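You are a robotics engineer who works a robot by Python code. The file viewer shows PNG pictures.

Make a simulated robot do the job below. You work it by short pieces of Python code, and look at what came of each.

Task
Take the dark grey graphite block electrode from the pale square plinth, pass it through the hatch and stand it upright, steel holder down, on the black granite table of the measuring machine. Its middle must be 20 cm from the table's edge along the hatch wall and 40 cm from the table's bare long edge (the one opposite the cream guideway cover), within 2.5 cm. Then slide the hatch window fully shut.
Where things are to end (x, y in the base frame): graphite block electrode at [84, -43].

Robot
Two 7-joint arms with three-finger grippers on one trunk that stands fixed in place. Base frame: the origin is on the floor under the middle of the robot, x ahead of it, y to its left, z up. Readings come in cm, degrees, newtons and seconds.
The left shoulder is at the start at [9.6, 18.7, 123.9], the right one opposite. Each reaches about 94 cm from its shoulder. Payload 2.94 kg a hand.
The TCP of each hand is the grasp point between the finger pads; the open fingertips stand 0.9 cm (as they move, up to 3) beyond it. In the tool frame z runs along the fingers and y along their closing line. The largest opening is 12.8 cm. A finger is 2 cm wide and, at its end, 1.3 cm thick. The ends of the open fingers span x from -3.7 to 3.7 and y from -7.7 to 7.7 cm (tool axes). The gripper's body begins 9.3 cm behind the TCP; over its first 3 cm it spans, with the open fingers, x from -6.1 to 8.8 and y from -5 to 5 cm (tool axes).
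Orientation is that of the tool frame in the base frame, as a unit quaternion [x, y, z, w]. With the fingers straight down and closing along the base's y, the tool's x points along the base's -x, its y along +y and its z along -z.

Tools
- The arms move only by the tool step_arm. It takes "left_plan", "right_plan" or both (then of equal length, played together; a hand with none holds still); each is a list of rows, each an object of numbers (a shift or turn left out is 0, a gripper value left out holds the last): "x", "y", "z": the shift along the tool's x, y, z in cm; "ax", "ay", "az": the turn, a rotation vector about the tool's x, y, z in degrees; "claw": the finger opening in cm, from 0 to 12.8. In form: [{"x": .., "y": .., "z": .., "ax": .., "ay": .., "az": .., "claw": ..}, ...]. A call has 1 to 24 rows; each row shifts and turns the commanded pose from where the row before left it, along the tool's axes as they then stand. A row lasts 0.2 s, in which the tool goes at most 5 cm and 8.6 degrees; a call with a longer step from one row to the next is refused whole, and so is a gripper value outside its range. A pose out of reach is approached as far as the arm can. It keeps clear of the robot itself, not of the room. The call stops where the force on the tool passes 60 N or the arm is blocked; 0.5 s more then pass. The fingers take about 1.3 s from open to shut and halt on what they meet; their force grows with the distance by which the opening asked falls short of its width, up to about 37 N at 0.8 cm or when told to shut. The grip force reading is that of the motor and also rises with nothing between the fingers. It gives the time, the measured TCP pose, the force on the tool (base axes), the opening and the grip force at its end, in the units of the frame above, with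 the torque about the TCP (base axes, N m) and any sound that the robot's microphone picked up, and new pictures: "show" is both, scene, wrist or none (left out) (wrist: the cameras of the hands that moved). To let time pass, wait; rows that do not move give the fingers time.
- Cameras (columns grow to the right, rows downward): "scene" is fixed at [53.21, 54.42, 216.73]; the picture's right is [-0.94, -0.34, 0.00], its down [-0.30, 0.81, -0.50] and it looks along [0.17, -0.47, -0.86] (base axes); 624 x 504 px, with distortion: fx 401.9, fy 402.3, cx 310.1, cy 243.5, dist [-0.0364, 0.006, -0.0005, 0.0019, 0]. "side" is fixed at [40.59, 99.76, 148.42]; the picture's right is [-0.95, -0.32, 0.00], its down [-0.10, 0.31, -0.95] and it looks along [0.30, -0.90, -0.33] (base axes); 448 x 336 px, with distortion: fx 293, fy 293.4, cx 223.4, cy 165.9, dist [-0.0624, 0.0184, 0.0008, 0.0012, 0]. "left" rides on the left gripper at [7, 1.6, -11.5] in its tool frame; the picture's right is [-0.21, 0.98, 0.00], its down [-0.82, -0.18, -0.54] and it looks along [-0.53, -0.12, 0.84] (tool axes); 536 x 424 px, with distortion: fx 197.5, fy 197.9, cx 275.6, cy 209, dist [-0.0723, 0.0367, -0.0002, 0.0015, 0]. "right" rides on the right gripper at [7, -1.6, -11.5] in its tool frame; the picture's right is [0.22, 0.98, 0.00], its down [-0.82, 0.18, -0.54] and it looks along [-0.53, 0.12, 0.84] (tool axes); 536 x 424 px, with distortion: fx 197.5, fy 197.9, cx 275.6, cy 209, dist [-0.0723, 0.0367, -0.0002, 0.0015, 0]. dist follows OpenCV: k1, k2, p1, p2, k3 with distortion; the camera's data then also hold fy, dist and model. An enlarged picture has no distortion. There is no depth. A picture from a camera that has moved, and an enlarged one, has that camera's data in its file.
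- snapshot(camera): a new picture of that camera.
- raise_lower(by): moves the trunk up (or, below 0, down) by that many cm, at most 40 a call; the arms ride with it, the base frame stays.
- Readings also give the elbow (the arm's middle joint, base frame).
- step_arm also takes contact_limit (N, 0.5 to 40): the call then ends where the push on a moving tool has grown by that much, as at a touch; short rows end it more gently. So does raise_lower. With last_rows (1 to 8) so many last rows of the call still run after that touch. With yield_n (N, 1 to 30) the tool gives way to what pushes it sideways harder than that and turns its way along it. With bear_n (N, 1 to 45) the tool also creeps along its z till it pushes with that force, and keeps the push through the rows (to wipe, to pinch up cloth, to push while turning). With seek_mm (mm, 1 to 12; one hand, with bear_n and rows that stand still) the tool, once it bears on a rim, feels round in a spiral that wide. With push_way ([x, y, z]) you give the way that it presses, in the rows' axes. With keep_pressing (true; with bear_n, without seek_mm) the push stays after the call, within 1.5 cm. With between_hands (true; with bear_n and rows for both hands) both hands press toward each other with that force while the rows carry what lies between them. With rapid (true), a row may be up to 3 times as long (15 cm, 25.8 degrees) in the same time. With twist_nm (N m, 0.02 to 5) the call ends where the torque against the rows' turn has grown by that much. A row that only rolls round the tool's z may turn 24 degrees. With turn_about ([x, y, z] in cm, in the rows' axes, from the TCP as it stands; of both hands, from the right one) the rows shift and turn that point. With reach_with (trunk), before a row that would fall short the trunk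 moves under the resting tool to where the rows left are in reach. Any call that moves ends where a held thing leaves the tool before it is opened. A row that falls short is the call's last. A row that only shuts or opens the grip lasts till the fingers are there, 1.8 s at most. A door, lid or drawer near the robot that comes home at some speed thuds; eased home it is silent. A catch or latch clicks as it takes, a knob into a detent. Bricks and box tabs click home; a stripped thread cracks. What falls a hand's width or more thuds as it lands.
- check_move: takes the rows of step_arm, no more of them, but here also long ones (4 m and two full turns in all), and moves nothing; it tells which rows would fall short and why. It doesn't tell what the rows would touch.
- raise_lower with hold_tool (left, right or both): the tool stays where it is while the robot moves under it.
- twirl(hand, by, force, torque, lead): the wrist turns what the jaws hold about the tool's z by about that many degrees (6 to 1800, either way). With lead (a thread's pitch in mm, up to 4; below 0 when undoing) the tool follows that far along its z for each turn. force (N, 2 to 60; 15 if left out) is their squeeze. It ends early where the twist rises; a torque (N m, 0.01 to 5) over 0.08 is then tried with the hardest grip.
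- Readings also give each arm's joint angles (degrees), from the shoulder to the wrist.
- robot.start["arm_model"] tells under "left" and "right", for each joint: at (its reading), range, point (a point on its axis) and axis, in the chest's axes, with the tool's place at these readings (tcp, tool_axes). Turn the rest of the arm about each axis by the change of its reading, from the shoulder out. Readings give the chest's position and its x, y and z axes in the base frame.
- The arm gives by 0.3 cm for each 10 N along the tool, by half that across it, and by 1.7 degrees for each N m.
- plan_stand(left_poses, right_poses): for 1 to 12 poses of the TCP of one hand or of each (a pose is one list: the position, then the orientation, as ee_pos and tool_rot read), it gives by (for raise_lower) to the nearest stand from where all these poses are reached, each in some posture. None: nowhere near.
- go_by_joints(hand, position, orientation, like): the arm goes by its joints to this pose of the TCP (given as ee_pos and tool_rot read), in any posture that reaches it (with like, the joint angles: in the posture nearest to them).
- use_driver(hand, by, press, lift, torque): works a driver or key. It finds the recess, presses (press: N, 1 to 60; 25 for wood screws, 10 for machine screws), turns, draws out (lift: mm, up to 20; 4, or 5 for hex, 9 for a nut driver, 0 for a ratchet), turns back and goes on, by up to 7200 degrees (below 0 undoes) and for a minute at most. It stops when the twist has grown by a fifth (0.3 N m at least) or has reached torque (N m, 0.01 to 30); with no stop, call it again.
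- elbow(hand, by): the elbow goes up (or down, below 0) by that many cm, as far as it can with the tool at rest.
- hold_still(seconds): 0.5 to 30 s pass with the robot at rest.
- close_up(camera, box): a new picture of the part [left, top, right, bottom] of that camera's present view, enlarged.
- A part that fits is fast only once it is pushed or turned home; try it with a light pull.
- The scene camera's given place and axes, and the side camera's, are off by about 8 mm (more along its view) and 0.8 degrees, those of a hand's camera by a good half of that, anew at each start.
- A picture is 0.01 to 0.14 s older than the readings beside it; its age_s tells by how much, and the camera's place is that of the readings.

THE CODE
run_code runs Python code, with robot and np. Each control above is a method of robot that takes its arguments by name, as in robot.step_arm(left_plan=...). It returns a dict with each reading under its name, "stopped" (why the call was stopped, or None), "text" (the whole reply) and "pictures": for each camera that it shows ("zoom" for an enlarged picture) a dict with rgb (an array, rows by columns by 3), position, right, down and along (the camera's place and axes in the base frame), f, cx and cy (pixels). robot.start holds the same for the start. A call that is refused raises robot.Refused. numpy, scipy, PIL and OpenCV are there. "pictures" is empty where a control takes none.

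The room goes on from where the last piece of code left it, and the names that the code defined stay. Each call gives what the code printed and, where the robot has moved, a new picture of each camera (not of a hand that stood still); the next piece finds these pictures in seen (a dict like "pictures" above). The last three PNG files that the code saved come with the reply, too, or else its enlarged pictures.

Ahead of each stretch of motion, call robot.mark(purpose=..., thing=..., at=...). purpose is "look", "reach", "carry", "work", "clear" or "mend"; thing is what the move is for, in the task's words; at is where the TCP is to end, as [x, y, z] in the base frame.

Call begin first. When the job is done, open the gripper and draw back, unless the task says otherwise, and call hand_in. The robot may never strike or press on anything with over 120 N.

Request:
begin()

```text
The code runs in /workdir/runs/start0.
t: 0.0
left_ee_pos: [54.82, 13.4, 132.64]
left_tool_rot: [-0.001, 1.0, -0.001, 0.0]
left_contact_force: [-0.1, -0.9, -0.4]
left_ft_torque: [0.01, 0.01, -0.02]
left_width: 12.79
left_finger_force: 0.0
left_joint angles: [138.7, 66.0, -69.9, 85.1, 115.9, -115.2, 57.7]
left_elbow: [36.54, 37.18, 140.63]
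right_ee_pos: [33.98, -23.4, 130.03]
right_tool_rot: [0.0, 1.0, 0.0, 0.0]
right_contact_force: [-0.7, -0.2, 0.0]
right_ft_torque: [0.03, 0.01, 0.03]
right_width: 12.83
right_finger_force: 0.1
right_joint angles: [36.7, 128.6, 31.0, 117.1, -37.6, 102.0, -128.8]
right_elbow: [12.18, -47.32, 144.46]
trunk travel left (down, up): [-43.0, 11.7]
chest position: [4.89, -0.02, 122.18]
chest axes: [[0.8959, -0.0002, -0.4443], [0.0002, 1.0, 0.0], [0.4443, -0.0001, 0.8959]]
at 0 s; pictures: scene, right, left, side
```

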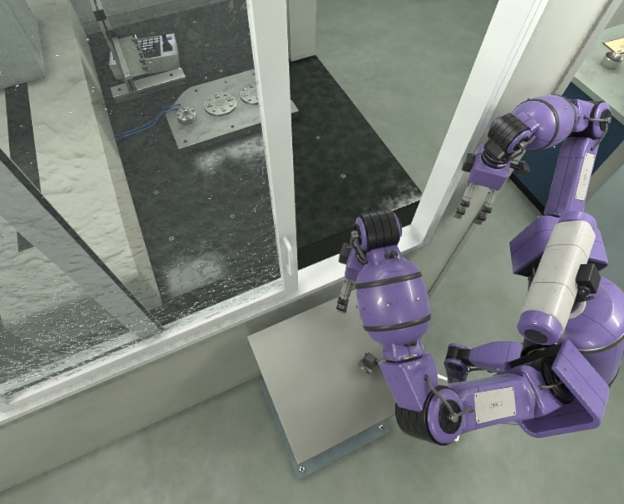

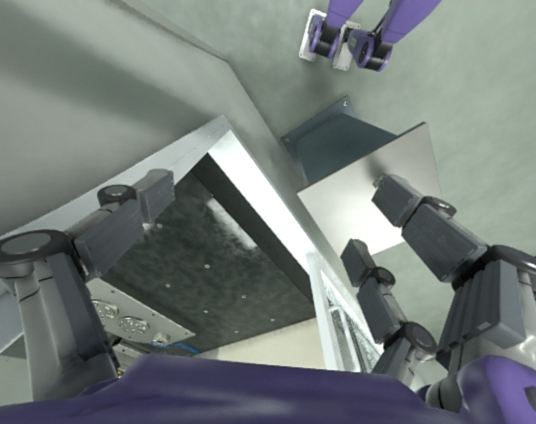

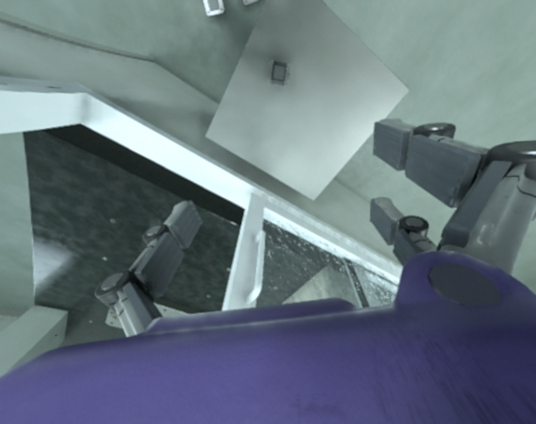

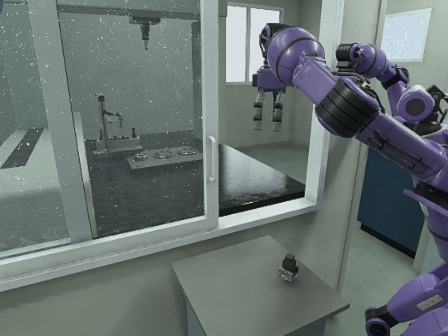

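```python
import json
s=robot.start
print(s.keys())
print(s['arm_model'])
for k,v in s['pictures'].items():
    print(k,{a:b for a,b in v.items() if a!='rgb'})
r=robot.close_up(camera='side',box=[255,235,325,295])
r2=robot.close_up(camera='scene',box=[330,330,410,395])
r3=robot.close_up(camera='left',box=[240,40,320,105])
print(r['text'])
print({a:b for a,b in r['pictures']['zoom'].items() if a!='rgb'}, r['pictures']['zoom']['rgb'].shape)
```

```text
dict_keys(['stopped', 'text', 't', 'left_ee_pos', 'left_tool_rot', 'left_contact_force', 'left_ft_torque', 'left_width', 'left_finger_force', 'left_joint angles', 'left_elbow', 'right_ee_pos', 'right_tool_rot', 'right_contact_force', 'right_ft_torque', 'right_width', 'right_finger_force', 'right_joint angles', 'right_elbow', 'trunk travel left (down, up)', 'chest position', 'chest axes', 'pictures', 'arm_model'])
{'left': {'at': [138.66, 66.04, -69.91, 85.13, 115.92, -115.17, 57.65], 'range': [[-66.0, 170.0], [-23.0, 147.0], [-147.0, 147.0], [2.0, 144.0], [-164.0, 164.0], [-115.0, 115.0], [-172.0, 172.0]], 'point': [[2.0, 12.56, 0.0], [3.43, 18.74, 3.61], [8.17, 25.0, 11.19], [19.9, 37.07, 30.58], [23.84, 30.87, 39.03], [29.45, 13.44, 52.7], [31.89, 13.43, 47.78]], 'axis': [[0.0, -0.9553, -0.2955], [-0.7508, -0.1952, 0.6311], [-0.4346, -0.5734, -0.6945], [0.876, -0.0899, -0.4739], [-0.2455, 0.7627, -0.5984], [-0.7564, -0.5368, -0.3739], [-0.4444, 0.0022, 0.8958]], 'slides': [False, False, False, False, False, False, False], 'tcp': [40.02, 13.39, 31.38], 'tool_axes': [[-0.8958, -0.002, -0.4444], [-0.0008, 1.0, -0.0029], [0.4444, -0.0022, -0.8958]]}, 'right': {'at': [36.67, 128.63, 31.02, 117.13, -37.6, 102.0, -128.77], 'range': [[-66.0, 170.0], [-23.0, 147.0], [-147.0, 147.0], [2.0, 144.0], [-164.0, 164.0], [-115.0, 115.0],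 [-172.0, 172.0]], 'point': [[2.0, -12.56, 0.0], [3.29, -19.73, 0.41], [0.91, -28.5, 6.47], [-3.4, -47.56, 23.12], [1.47, -40.96, 30.75], [11.9, -23.55, 41.25], [14.34, -23.55, 36.32]], 'axis': [[0.0, -0.9553, 0.2955], [-0.8021, -0.1765, -0.5705], [-0.2183, -0.8026, 0.5552], [-0.8897, 0.3974, 0.2247], [0.4564, 0.762, 0.4595], [-0.6979, 0.6269, -0.3463], [0.445, 0.0007, -0.8955]], 'slides': [False, False, False, False, False, False, False], 'tcp': [22.49, -23.54, 19.93], 'tool_axes': [[-0.8955, 0.0008, -0.445], [0.0004, 1.0, 0.001], [0.445, 0.0007, -0.8955]]}}
scene {'position': array([ 53.21,  54.42, 216.73]), 'right': array([-0.9393, -0.343 ,  0.    ]), 'down': array([-0.2963,  0.8114, -0.5039]), 'along': array([ 0.1728, -0.4733, -0.8638]), 'f': 401.9, 'cx': 310.1, 'cy': 243.5, 'fy': 402.3, 'dist': array([-0.0364,  0.006 , -0.0005,  0.0019,  0.    ]), 'model': 'radial', 'age_s': 0.091}
right {'position': array([ 27.07, -25.05, 141.56]), 'right': array([-2.138e-01,  9.768e-01,  6.000e-04]), 'down': array([0.8209, 0.1793, 0.5422]), 'along': array([ 0.5296,  0.1165, -0.8403]), 'f': 197.5, 'cx': 275.6, 'cy': 209.0, 'fy': 197.9, 'dist': array([-0.0723,  0.0367, -0.0002,  0.0015,  0.    ]), 'model': 'radial', 'age_s': 0.018}
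left {'position': array([ 47.75,  15.04, 144.  ]), 'right': array([ 0.2129,  0.9771, -0.0026]), 'down': array([ 0.8214, -0.1775,  0.5421]), 'along': array([ 0.5292, -0.1175, -0.8403]), 'f': 197.5, 'cx': 275.6, 'cy': 209.0, 'fy': 197.9, 'dist': array([-0.0723,  0.0367, -0.0002,  0.0015,  0.    ]), 'model': 'radial', 'age_s': 0.029}
side {'position': array([ 40.59,  99.76, 148.42]), 'right': array([-0.9476, -0.3194,  0.    ]), 'down': array([-0.1042,  0.3092, -0.9453]), 'along': array([ 0.302 , -0.8957, -0.3263]), 'f': 293.0, 'cx': 223.4, 'cy': 165.9, 'fy': 293.4, 'dist': array([-0.0624,  0.0184,  0.0008,  0.0012,  0.    ]), 'model': 'radial', 'age_s': 0.062}
5.38 times; it has an f, cx and cy of its own
{'position': array([ 40.59,  99.76, 148.42]), 'right': array([-0.9476, -0.3194,  0.    ]), 'down': array([-0.1042,  0.3092, -0.9453]), 'along': array([ 0.302 , -0.8957, -0.3263]), 'f': 1576.5, 'cx': -139.1, 'cy': -372.7, 'age_s': 0.062} (333, 448, 3)
at 0 s; pictures: 002_zoom.png, 003_zoom.png, 004_zoom.png
```

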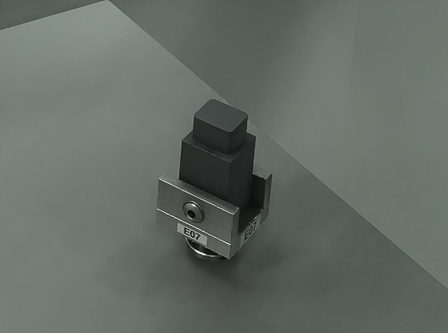

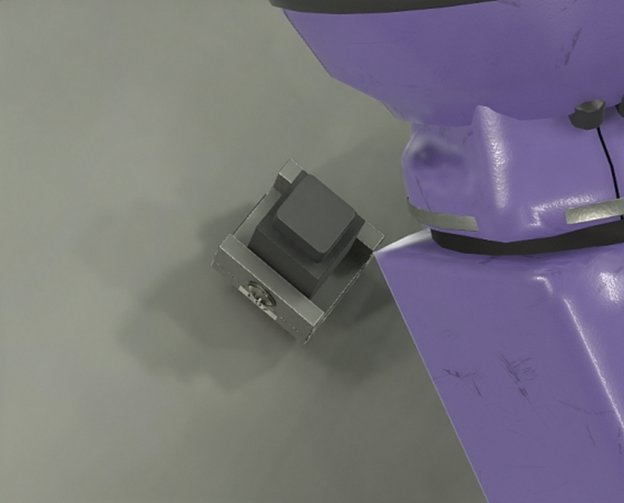

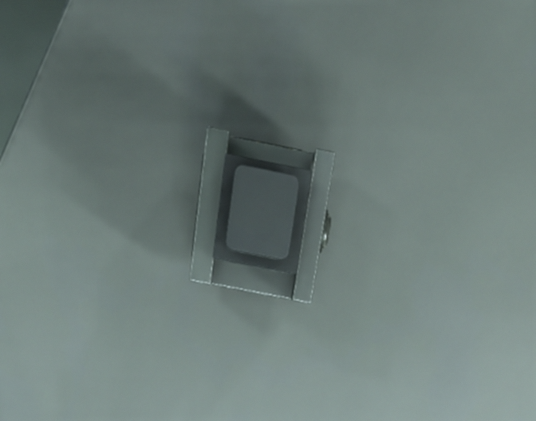

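```python
import cv2
from PIL import Image
from scipy.spatial.transform import Rotation as R
Z={'side_e':r['pictures']['zoom'],'scene_e':r2['pictures']['zoom'],'left_e':r3['pictures']['zoom']}
P0=s['pictures']
def ray(p,u,v):
    K=np.array([[p['f'],0,p['cx']],[0,p.get('fy',p['f']),p['cy']],[0,0,1.]])
    d=np.array(p.get('dist',np.zeros(5)),float)
    xy=cv2.undistortPointsIter(np.array([[[u,v]]],float),K,d,None,None,(3,100,1e-9))[0,0]
    w=np.array(p['right'])*xy[0]+np.array(p['down'])*xy[1]+np.array(p['along'])
    return np.array(p['position'],float),w/np.linalg.norm(w)
def proj(p,X):
    X=np.atleast_2d(np.array(X,float))-p['position']
    c=np.stack([X@p['right'],X@p['down'],X@p['along']],1)
    K=np.array([[p['f'],0,p['cx']],[0,p.get('fy',p['f']),p['cy']],[0,0,1.]])
    d=np.array(p.get('dist',np.zeros(5)),float)
    return cv2.projectPoints(c,np.zeros(3),np.zeros(3),K,d)[0][:,0]
def tri(*obs):
    A=np.zeros((3,3));b=np.zeros(3);rs=[]
    for p,u,v in obs:
        o,d=ray(p,u,v);M=np.eye(3)-np.outer(d,d);A+=M;b+=M@o;rs.append((o,M))
    X=np.linalg.solve(A,b)
    return X.round(2),[round(float(np.linalg.norm(M@(X-o))),2) for o,M in rs]
def onz(p,u,v,z):
    o,d=ray(p,u,v);return (o+d*(z-o[2])/d[2]).round(2)
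def big(p,name,k=2,gamma=1.0):
    a=(255*(p['rgb']/255.)**gamma).astype(np.uint8)
    im=Image.fromarray(a);im=im.resize((im.width*k,im.height*k),Image.LANCZOS);im.save(name)
print(tri((Z['side_e'],221,115),(Z['scene_e'],316,214),(Z['left_e'],263,212)))
big(P0['scene'],'a.png');big(P0['side'],'b.png',3);big(P0['left'],'c.png')
```

```text
(array([45.89, 16.61, 89.19]), [0.32, 0.81, 0.54])
at 0 s; pictures: a.png, b.png, c.png
```

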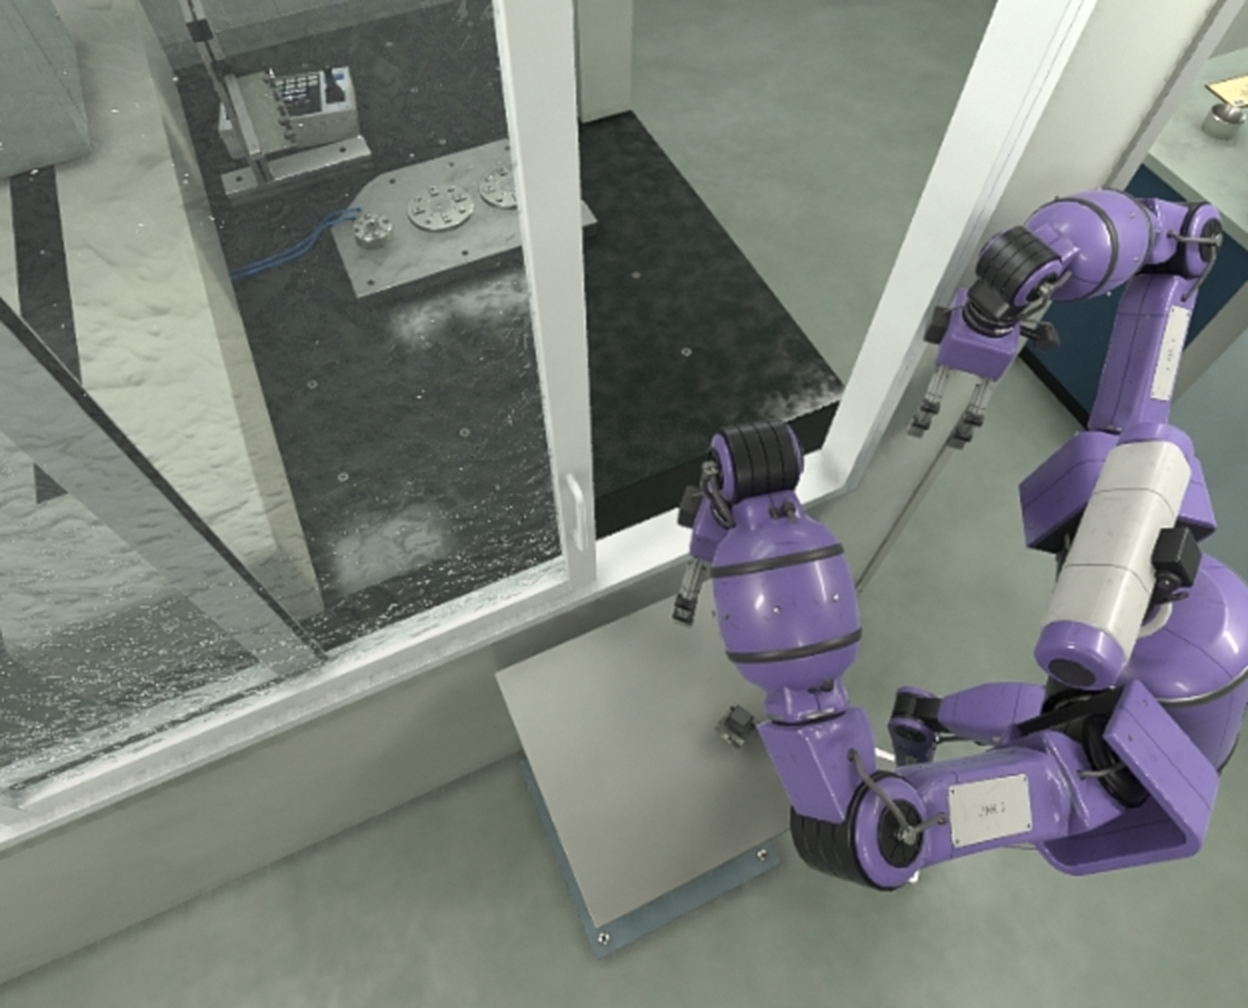

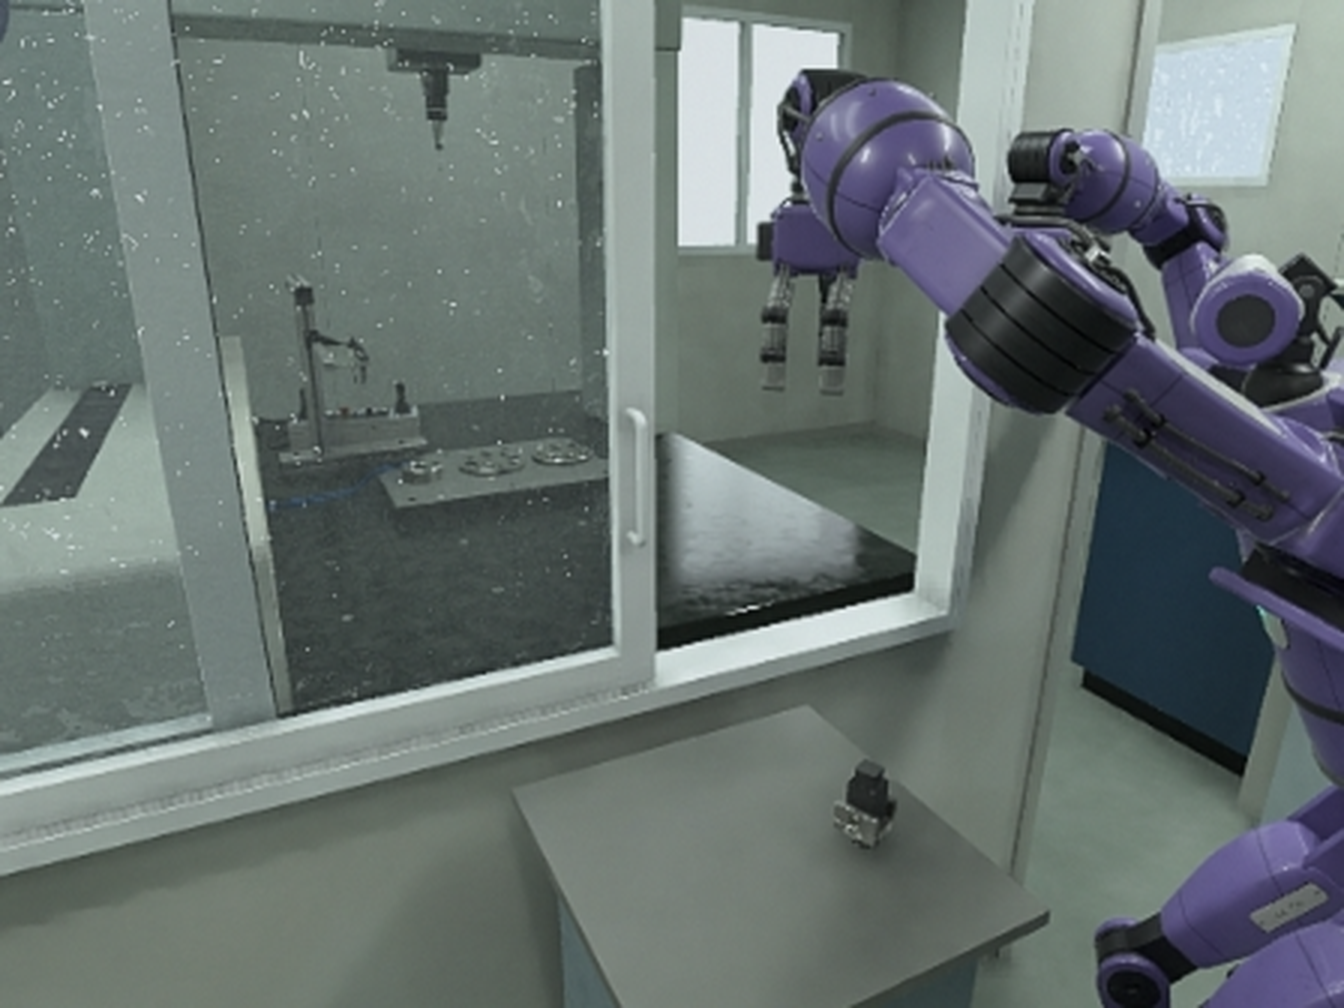

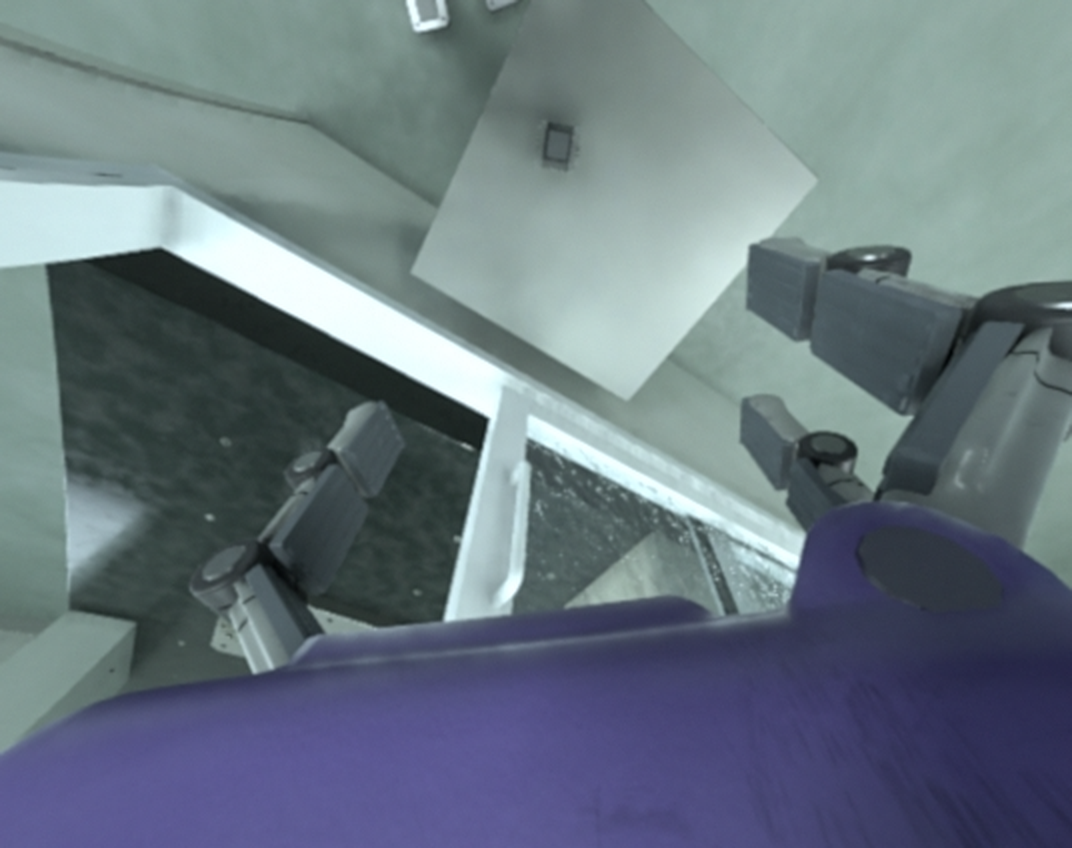

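```python
def cu(name,cam,box):
    Z[name]=robot.close_up(camera=cam,box=box)['pictures']['zoom'];return Z[name]
def sheet(names,fn,k=1,gamma=1.0,grid=50):
    ims=[]
    for n in names:
        p=Z[n] if isinstance(n,str) else n
        a=(255*(p['rgb']/255.)**gamma).astype(np.uint8)
        a=cv2.resize(a,None,fx=k,fy=k,interpolation=cv2.INTER_CUBIC) if k!=1 else a.copy()
        h,w=p['rgb'].shape[:2]
        for x in range(0,w,grid):
            X=int(round((x+.5)*k-.5));cv2.line(a,(X,0),(X,6),(255,255,0),1);cv2.putText(a,str(x),(X+2,16),0,.35,(255,255,0),1)
        for y in range(0,h,grid):
            Y=int(round((y+.5)*k-.5));cv2.line(a,(0,Y),(6,Y),(255,255,0),1);cv2.putText(a,str(y),(8,Y+4),0,.35,(255,255,0),1)
        ims.append(a)
    H=max(i.shape[0] for i in ims)
    Image.fromarray(np.hstack([np.pad(i,((0,H-i.shape[0]),(0,0),(0,0))) for i in ims])).save(fn)
cu('sc_h','scene',[250,225,340,305]);cu('si_h','side',[160,125,280,245]);cu('le_h','left',[200,170,320,320])
for n,f in zip(['sc_h','si_h','le_h'],'abc'): sheet([n],f+'.png',2)
```

```text
at 0 s; pictures: a.png, b.png, c.png
```

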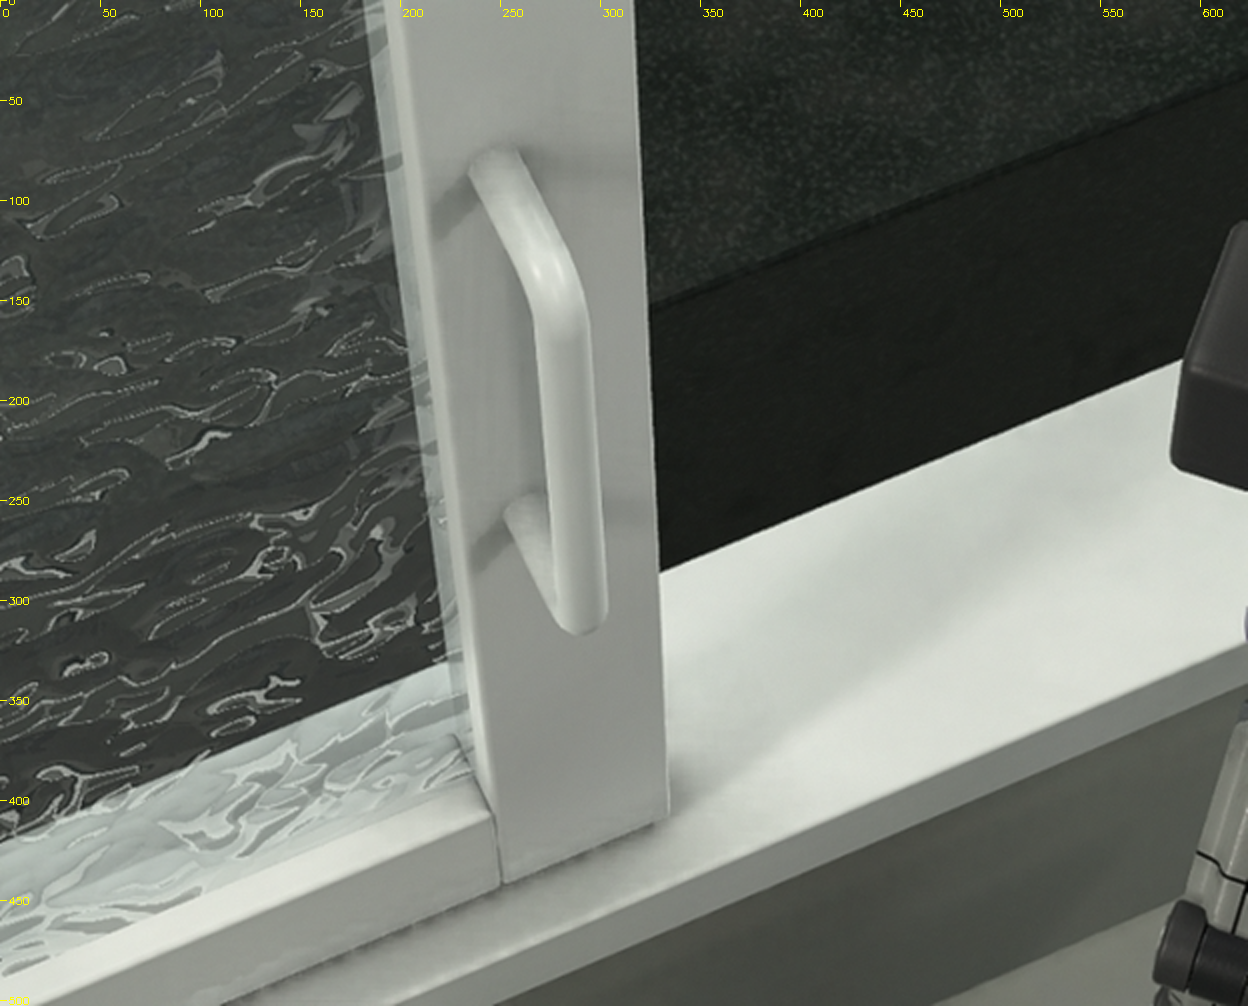

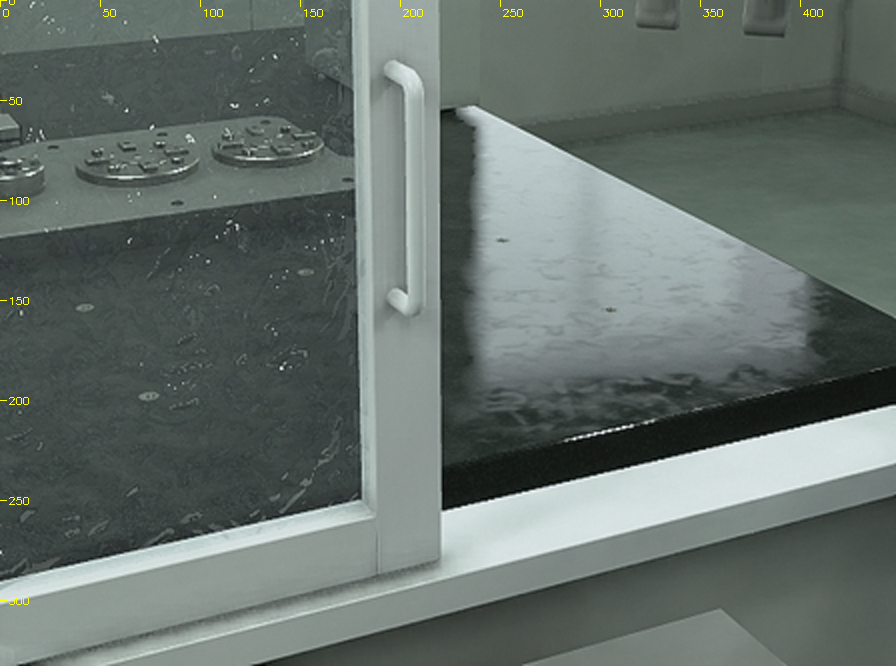

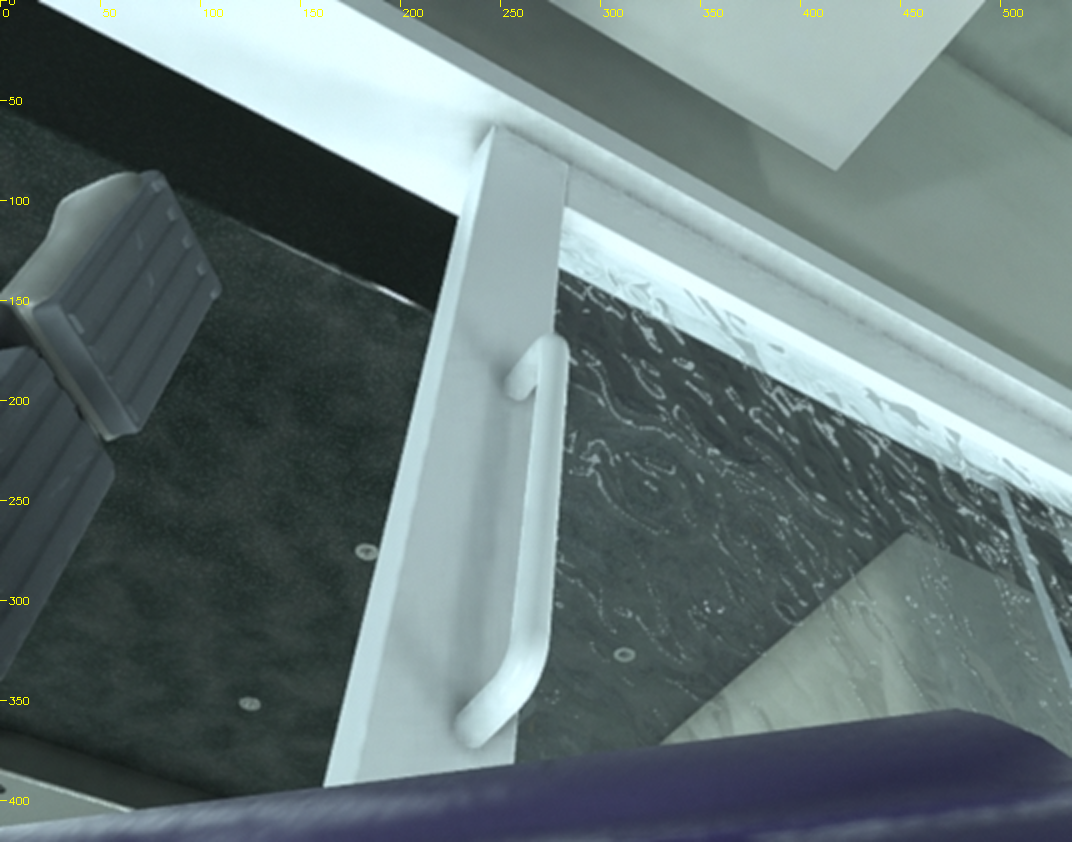

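```python
print('sash corner',tri((Z['sc_h'],334,407),(Z['si_h'],220,281),(Z['le_h'],247.5,63)))
print('sash joint',tri((Z['sc_h'],251,441),(Z['si_h'],189,288),(Z['le_h'],284,83)))
print('handle top root',tri((Z['sc_h'],247,82),(Z['si_h'],195,35),(Z['le_h'],236,364)))
print('handle bot root',tri((Z['sc_h'],264,255),(Z['si_h'],197,148),(Z['le_h'],259,192)))
cu('sc_j','scene',[300,130,450,270]);cu('ri_j','right',[140,100,340,330]);cu('le_j','left',[0,60,180,320])
for n,f in zip(['sc_j','ri_j','le_j'],'abc'): sheet([n],f+'.png',2,0.8)
```

```text
sash corner (array([76.4 ,  1.09, 85.77]), [0.86, 0.42, 0.54])
sash joint (array([79.94,  4.72, 85.97]), [0.86, 0.47, 0.48])
handle top root (array([ 78.65,   3.58, 123.54]), [0.59, 0.29, 0.39])
handle bot root (array([ 78.54,   3.74, 107.58]), [0.67, 0.33, 0.4])
at 0 s; pictures: a.png, b.png, c.png
```

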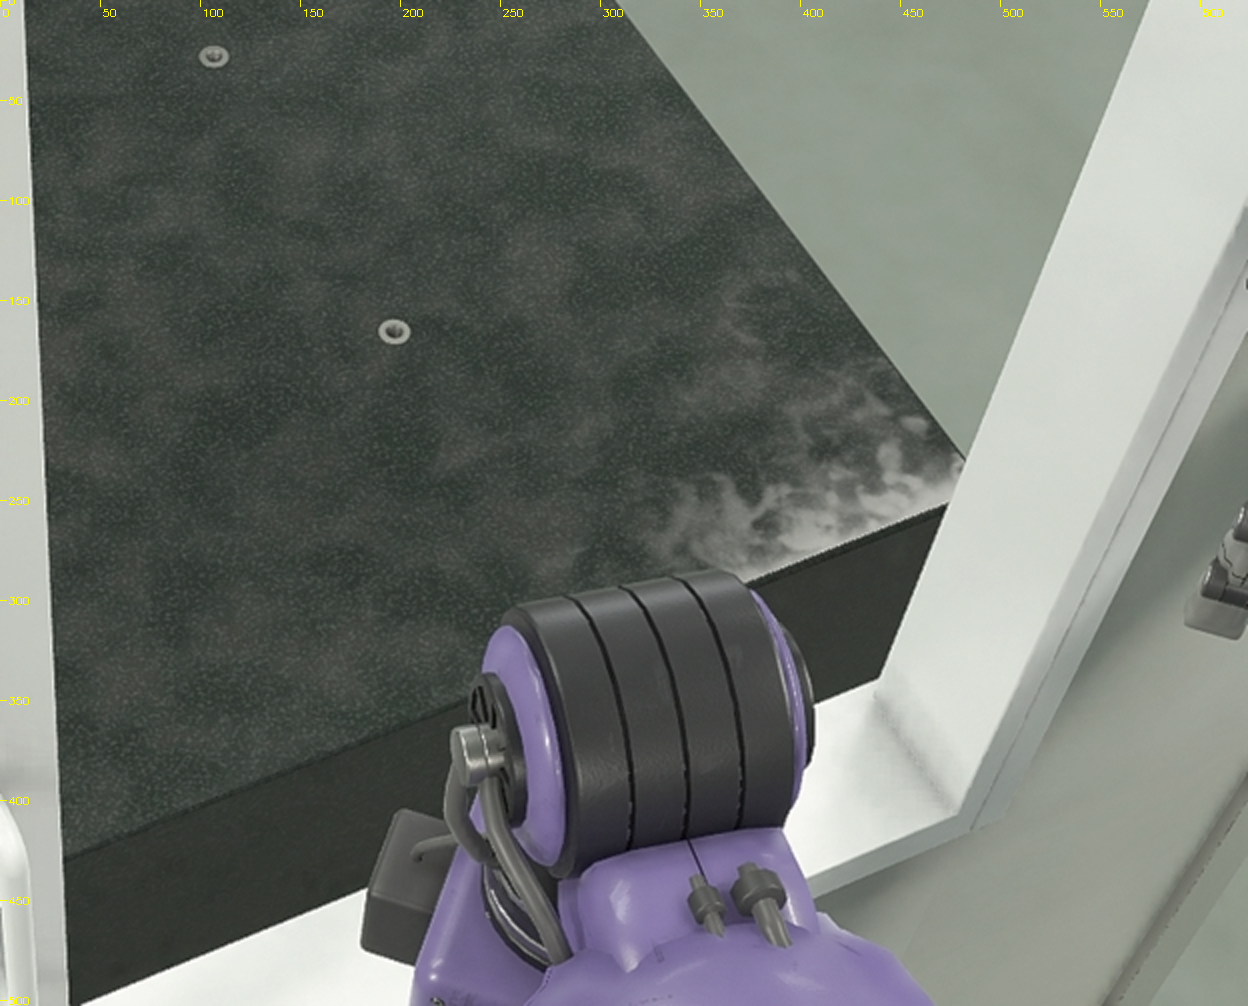

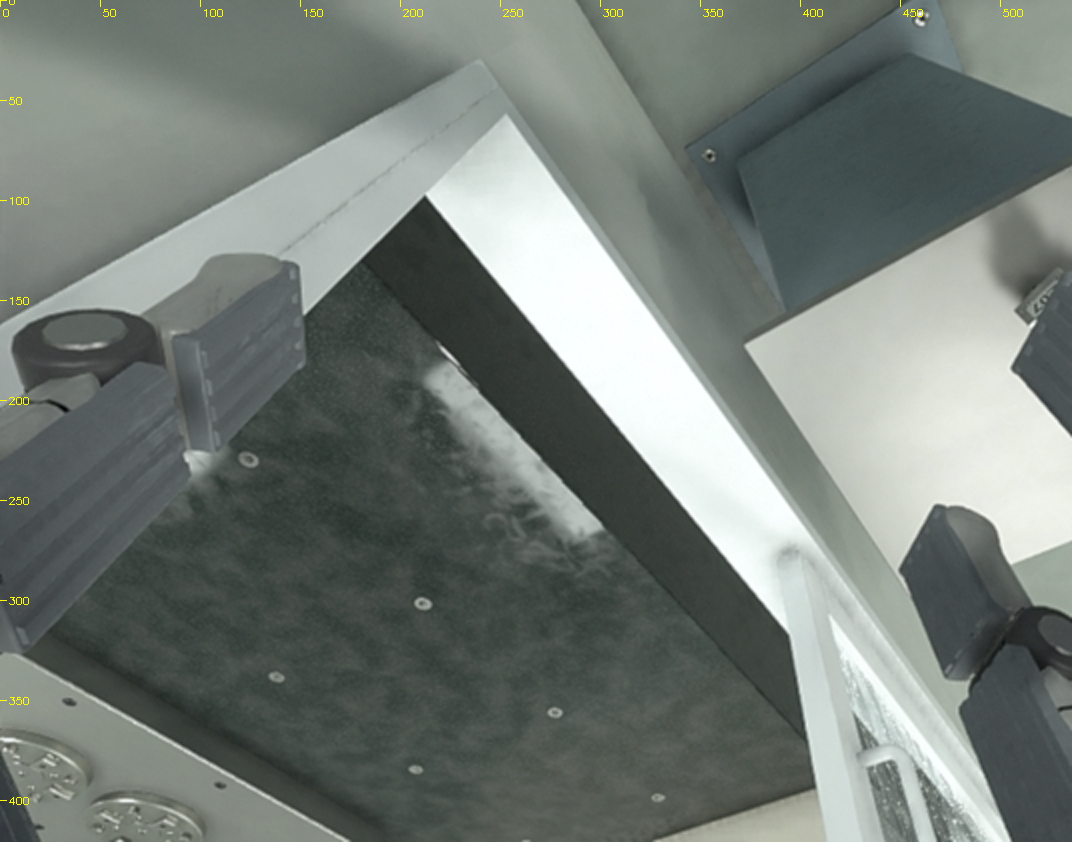

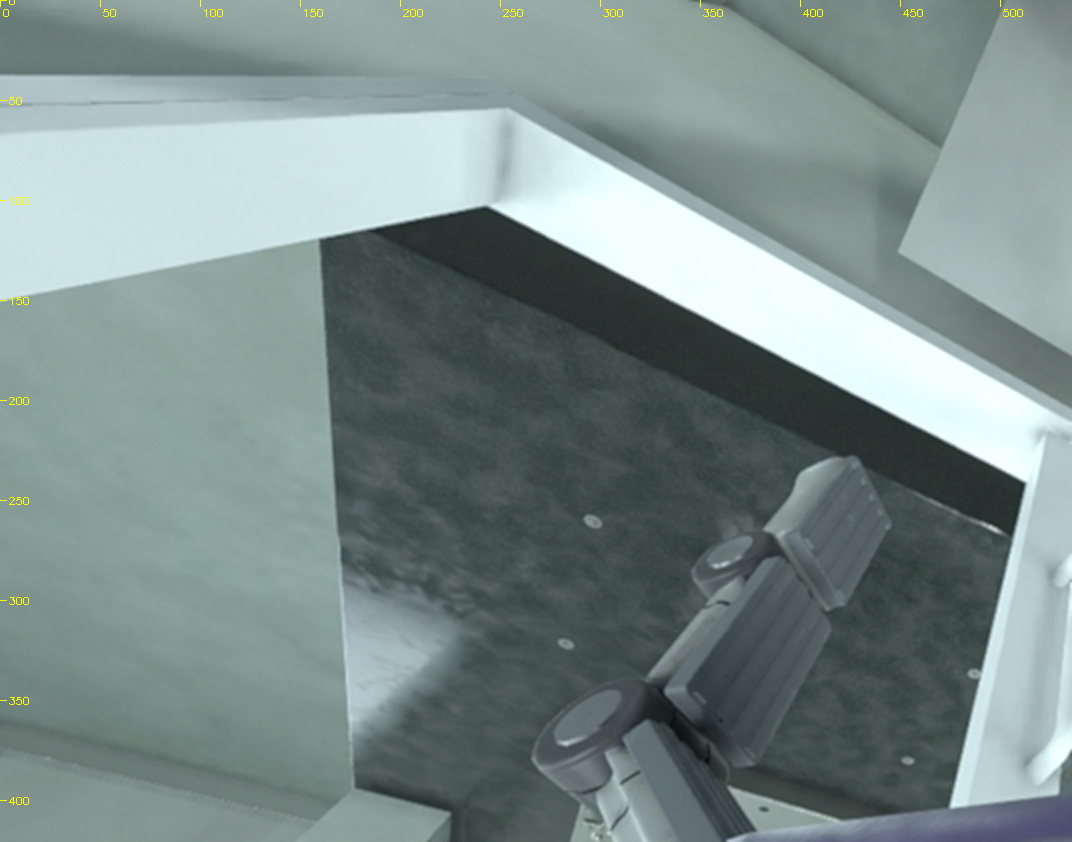

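```python
cam_of={'sc':'scene','si':'side','le':'left','ri':'right'}
Z['sc_0']=P0['scene'];Z['si_0']=P0['side'];Z['le_0']=P0['left'];Z['ri_0']=P0['right']
Z['sc_e']=Z['scene_e'];Z['si_e']=Z['side_e'];Z['le_e']=Z['left_e']
OBS={
'etop':[('si_e',221,115),('sc_e',316,214),('le_e',263,212)],
'sashc':[('sc_h',334,407),('si_h',220,281),('le_h',247.5,63)],
'sashj':[('sc_h',251,441),('si_h',189,288),('le_h',284,83)],
'htop':[('sc_h',247,82),('si_h',195,35),('le_h',236,364)],
'hbot':[('sc_h',264,255),('si_h',197,148),('le_h',259,192)],
'insA':[('sc_j',197,165.5),('si_h',305,154.5),('le_j',296,260.5),('ri_j',124,229.5)],
'insB':[('sc_j',106.5,28),('si_h',251,120),('le_j',282.5,321.5)],
'jamb_in':[('sc_j',439,339),('le_j',243.5,103),('ri_j',212.5,97.5)],
'jamb_out':[('sc_j',479,407),('le_j',255,54),('ri_j',253.5,57)],
'pl1':[('si_h',360,304),('le_j',449,125.5),('ri_j',372.5,172)],
'pl2':[('sc_0',247.5,336.5),('si_0',170.7,263.7),('le_h',418,84.5)],
'pl3':[('sc_0',298.5,463),('le_0',408.5,90.5)],
'insC':[('le_h',183,275.5),('ri_j',277.5,356),('si_h',74,198),('sc_0',232,216)],
'insD':[('le_h',124.5,351.5),('ri_j',207.5,384.5),('si_h',42.5,153.5)],
'insE':[('le_h',312,327),('ri_j',328.5,398.5),('sc_0',171.2,238.2)],
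'insF':[('ri_j',138,338),('si_h',152.5,136)],
}
for k,o in OBS.items(): print(k,tri(*[(Z[n],u,v) for n,u,v in o]))
from scipy.optimize import least_squares
def corr(p,c):
    q=dict(p);Rm=R.from_rotvec(np.radians(c[3:6])).as_matrix()
    q['position']=np.array(p['position'])+c[:3]
    for a in('right','down','along'):q[a]=Rm@np.array(p[a])
    return q
cams=['sc','si','le','ri'];sig={'sc':(.8,.8),'si':(.8,.8),'le':(.45,.45),'ri':(.45,.45)}
names=list(OBS)
x0=np.concatenate([np.zeros(24)]+[tri(*[(Z[n],u,v) for n,u,v in OBS[k]])[0] for k in names])
def res(x):
    out=[]
    C={c:x[6*i:6*i+6] for i,c in enumerate(cams)}
    for c in cams: out+=list(C[c][:3]/sig[c][0]*1.5)+list(C[c][3:]/sig[c][1]*1.5)
    X={k:x[24+3*i:27+3*i] for i,k in enumerate(names)}
    for k in names:
        for n,u,v in OBS[k]:
            sg=3 if k[0]=='h' else (0.6 if n[-1]=='0' else 1.0)
            out+=list((proj(corr(Z[n],C[n[:2]]),X[k])[0]-[u,v])/sg)
    ins=[X[k][2] for k in names if k.startswith('ins')]
    out+=list((np.array(ins)-np.mean(ins))/.05)
    pl=[X[k][2] for k in names if k.startswith('pl')]
    out+=list((np.array(pl)-np.mean(pl))/.05)
    out+=list((X['htop']-X['hbot'])[:2]/.15)
    return np.array(out)
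sol=least_squares(res,x0,loss='soft_l1')
C={c:sol.x[6*i:6*i+6] for i,c in enumerate(cams)}
print(sol.cost,{c:C[c].round(2) for c in C})
X={k:sol.x[24+3*i:27+3*i] for i,k in enumerate(names)}
for k in X:print(k,X[k].round(2))
def ZC(n):return corr(Z[n],C[n[:2]])
```

```text
etop (array([45.89, 16.61, 89.19]), [0.32, 0.81, 0.54])
sashc (array([76.4 ,  1.09, 85.77]), [0.86, 0.42, 0.54])
sashj (array([79.94,  4.72, 85.97]), [0.86, 0.47, 0.48])
htop (array([ 78.65,   3.58, 123.54]), [0.59, 0.29, 0.39])
hbot (array([ 78.54,   3.74, 107.58]), [0.67, 0.33, 0.4])
insA (array([ 77.71, -56.15,  84.42]), [1.73, 0.64, 0.62, 1.79])
insB (array([ 94.49, -71.92,  84.86]), [1.18, 0.4, 1.05])
jamb_in (array([ 45.69, -38.94,  87.74]), [1.23, 0.92, 1.33])
jamb_out (array([ 39.47, -34.17,  84.49]), [1.2, 0.95, 0.99])
pl1 (array([ 57.18, -10.19,  79.5 ]), [0.4, 0.51, 0.9])
pl2 (array([88.  , 21.35, 79.2 ]), [0.75, 0.46, 0.35])
pl3 (array([57.47, 52.62, 77.95]), [0.27, 0.27])
insC (array([113.22, -20.74,  84.63]), [0.66, 1.72, 0.66, 1.37])
insD (array([130.74, -39.05,  84.84]), [0.75, 1.62, 0.88])
insE (array([131.41,  -3.07,  84.62]), [0.89, 1.64, 1.21])
insF (array([113.48, -57.16,  84.76]), [1.24, 1.24])
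10.903833136645636 {'sc': array([-0.26,  0.43,  0.25, -0.81,  0.08, -0.07]), 'si': array([ 0.03, -0.25,  0.14, -0.24, -0.07,  0.1 ]), 'le': array([ 0.18, -0.22,  0.13, -0.15, -0.17,  0.04]), 'ri': array([-0.1 ,  0.17, -0.39,  0.21,  0.57,  0.01])}
etop [45.93 15.81 89.76]
sashc [76.33  0.35 86.5 ]
sashj [79.9   3.97 86.7 ]
htop [ 78.55   3.06 124.15]
hbot [ 78.52   3.06 108.14]
insA [ 77.54 -56.59  84.95]
insB [ 95.18 -74.2   84.95]
jamb_in [ 45.27 -39.06  88.89]
jamb_out [ 39.12 -34.19  85.92]
pl1 [ 57.02 -10.26  80.04]
pl2 [87.84 20.6  80.03]
pl3 [57.24 51.1  80.04]
insC [112.94 -21.23  84.95]
insD [130.49 -38.96  84.95]
insE [130.6   -3.56  84.95]
insF [112.82 -56.64  84.94]
at 0 s; pictures: none, as the robot has not moved
```

```python
U=np.array([1,1,0])/2**.5;N=np.array([1,-1,0])/2**.5;UP=np.array([0,0,1.])
def un(P):P=np.array(P);return np.array([P@U,P@N,P[2]]).round(2)
def W(u,n,z):return u*U+n*N+z*UP
for n,pts in [('sc_j',[(32,427),(233,352),(374,290),(473,250)]),('sc_h',[(325,152),(620,36)]),('le_j',[(187,115),(502,266)]),('ri_j',[(181,130),(301,263)]),('si_h',[(221,233),(447,182)])]:
    print('front',n,[un(onz(ZC(n),u,v,85)) for u,v in pts])
for n,pts in [('sc_j',[(308,0),(482,229)]),('le_j',[(160,120),(177,393)]),('si_h',[(240,53),(447,158)])]:
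    print('bare',n,[un(onz(ZC(n),u,v,85)) for u,v in pts])
for n,pts in [('sc_j',[(40,502),(439,339)]),('le_j',[(243.5,103),(512,241)]),('ri_j',[(212.5,97.5),(394,316)]),('si_h',[(221,256),(447,202)])]:
    print('sill in',n,[un(onz(ZC(n),u,v,86)) for u,v in pts])
for k in X:print(k,un(X[k]))
print(un([84,-43,85]))
sheet(['si_e'],'a.png',3,.7,25);sheet(['sc_e'],'b.png',2,.7,25);sheet(['le_e'],'c.png',2,.7,25)
```

```text
front sc_j [array([47.47, 70.05, 85.  ]), array([23.59, 69.49, 85.  ]), array([ 5.2 , 70.19, 85.  ]), array([-8.06, 70.29, 85.  ])]
front sc_h [array([47.56, 69.92, 85.  ]), array([27.5 , 69.84, 85.  ])]
front le_j [array([-6.74, 69.76, 85.  ]), array([56.84, 69.58, 85.  ])]
front ri_j [array([ 5.91, 69.81, 85.  ]), array([41.37, 70.31, 85.  ])]
front si_h [array([46.32, 70.07, 85.  ]), array([-2.49, 70.  , 85.  ])]
bare sc_j [array([-10.9 , 113.37,  85.  ]), array([-10.68,  72.41,  85.  ])]
bare le_j [array([-10.92,  73.49,  85.  ]), array([-11.03, 178.01,  85.  ])]
bare si_h [array([-11.18, 177.22,  85.  ]), array([-10.82,  79.83,  85.  ])]
sill in sc_j [array([50.56, 61.07, 86.  ]), array([ 2.68, 60.99, 86.  ])]
sill in le_j [array([ 2.49, 61.24, 86.  ]), array([55.32, 61.24, 86.  ])]
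sill in ri_j [array([ 4.66, 61.09, 86.  ]), array([66.41, 61.  , 86.  ])]
sill in si_h [array([50.52, 61.21, 86.  ]), array([ 5.13, 61.16, 86.  ])]
etop [43.65 21.3  89.76]
sashc [54.22 53.73 86.5 ]
sashj [59.3  53.69 86.7 ]
htop [ 57.7   53.38 124.15]
hbot [ 57.68  53.36 108.14]
insA [14.82 94.84 84.95]
insB [ 14.84 119.77  84.95]
jamb_in [ 4.39 59.63 88.89]
jamb_out [ 3.49 51.84 85.92]
pl1 [33.07 47.57 80.04]
pl2 [76.68 47.55 80.03]
pl3 [76.61  4.34 80.04]
insC [64.85 94.87 84.95]
insD [ 64.72 119.82  84.95]
insE [89.83 94.86 84.95]
insF [ 39.73 119.82  84.94]
[28.99 89.8  85.  ]
at 0 s; pictures: a.png, b.png, c.png
```

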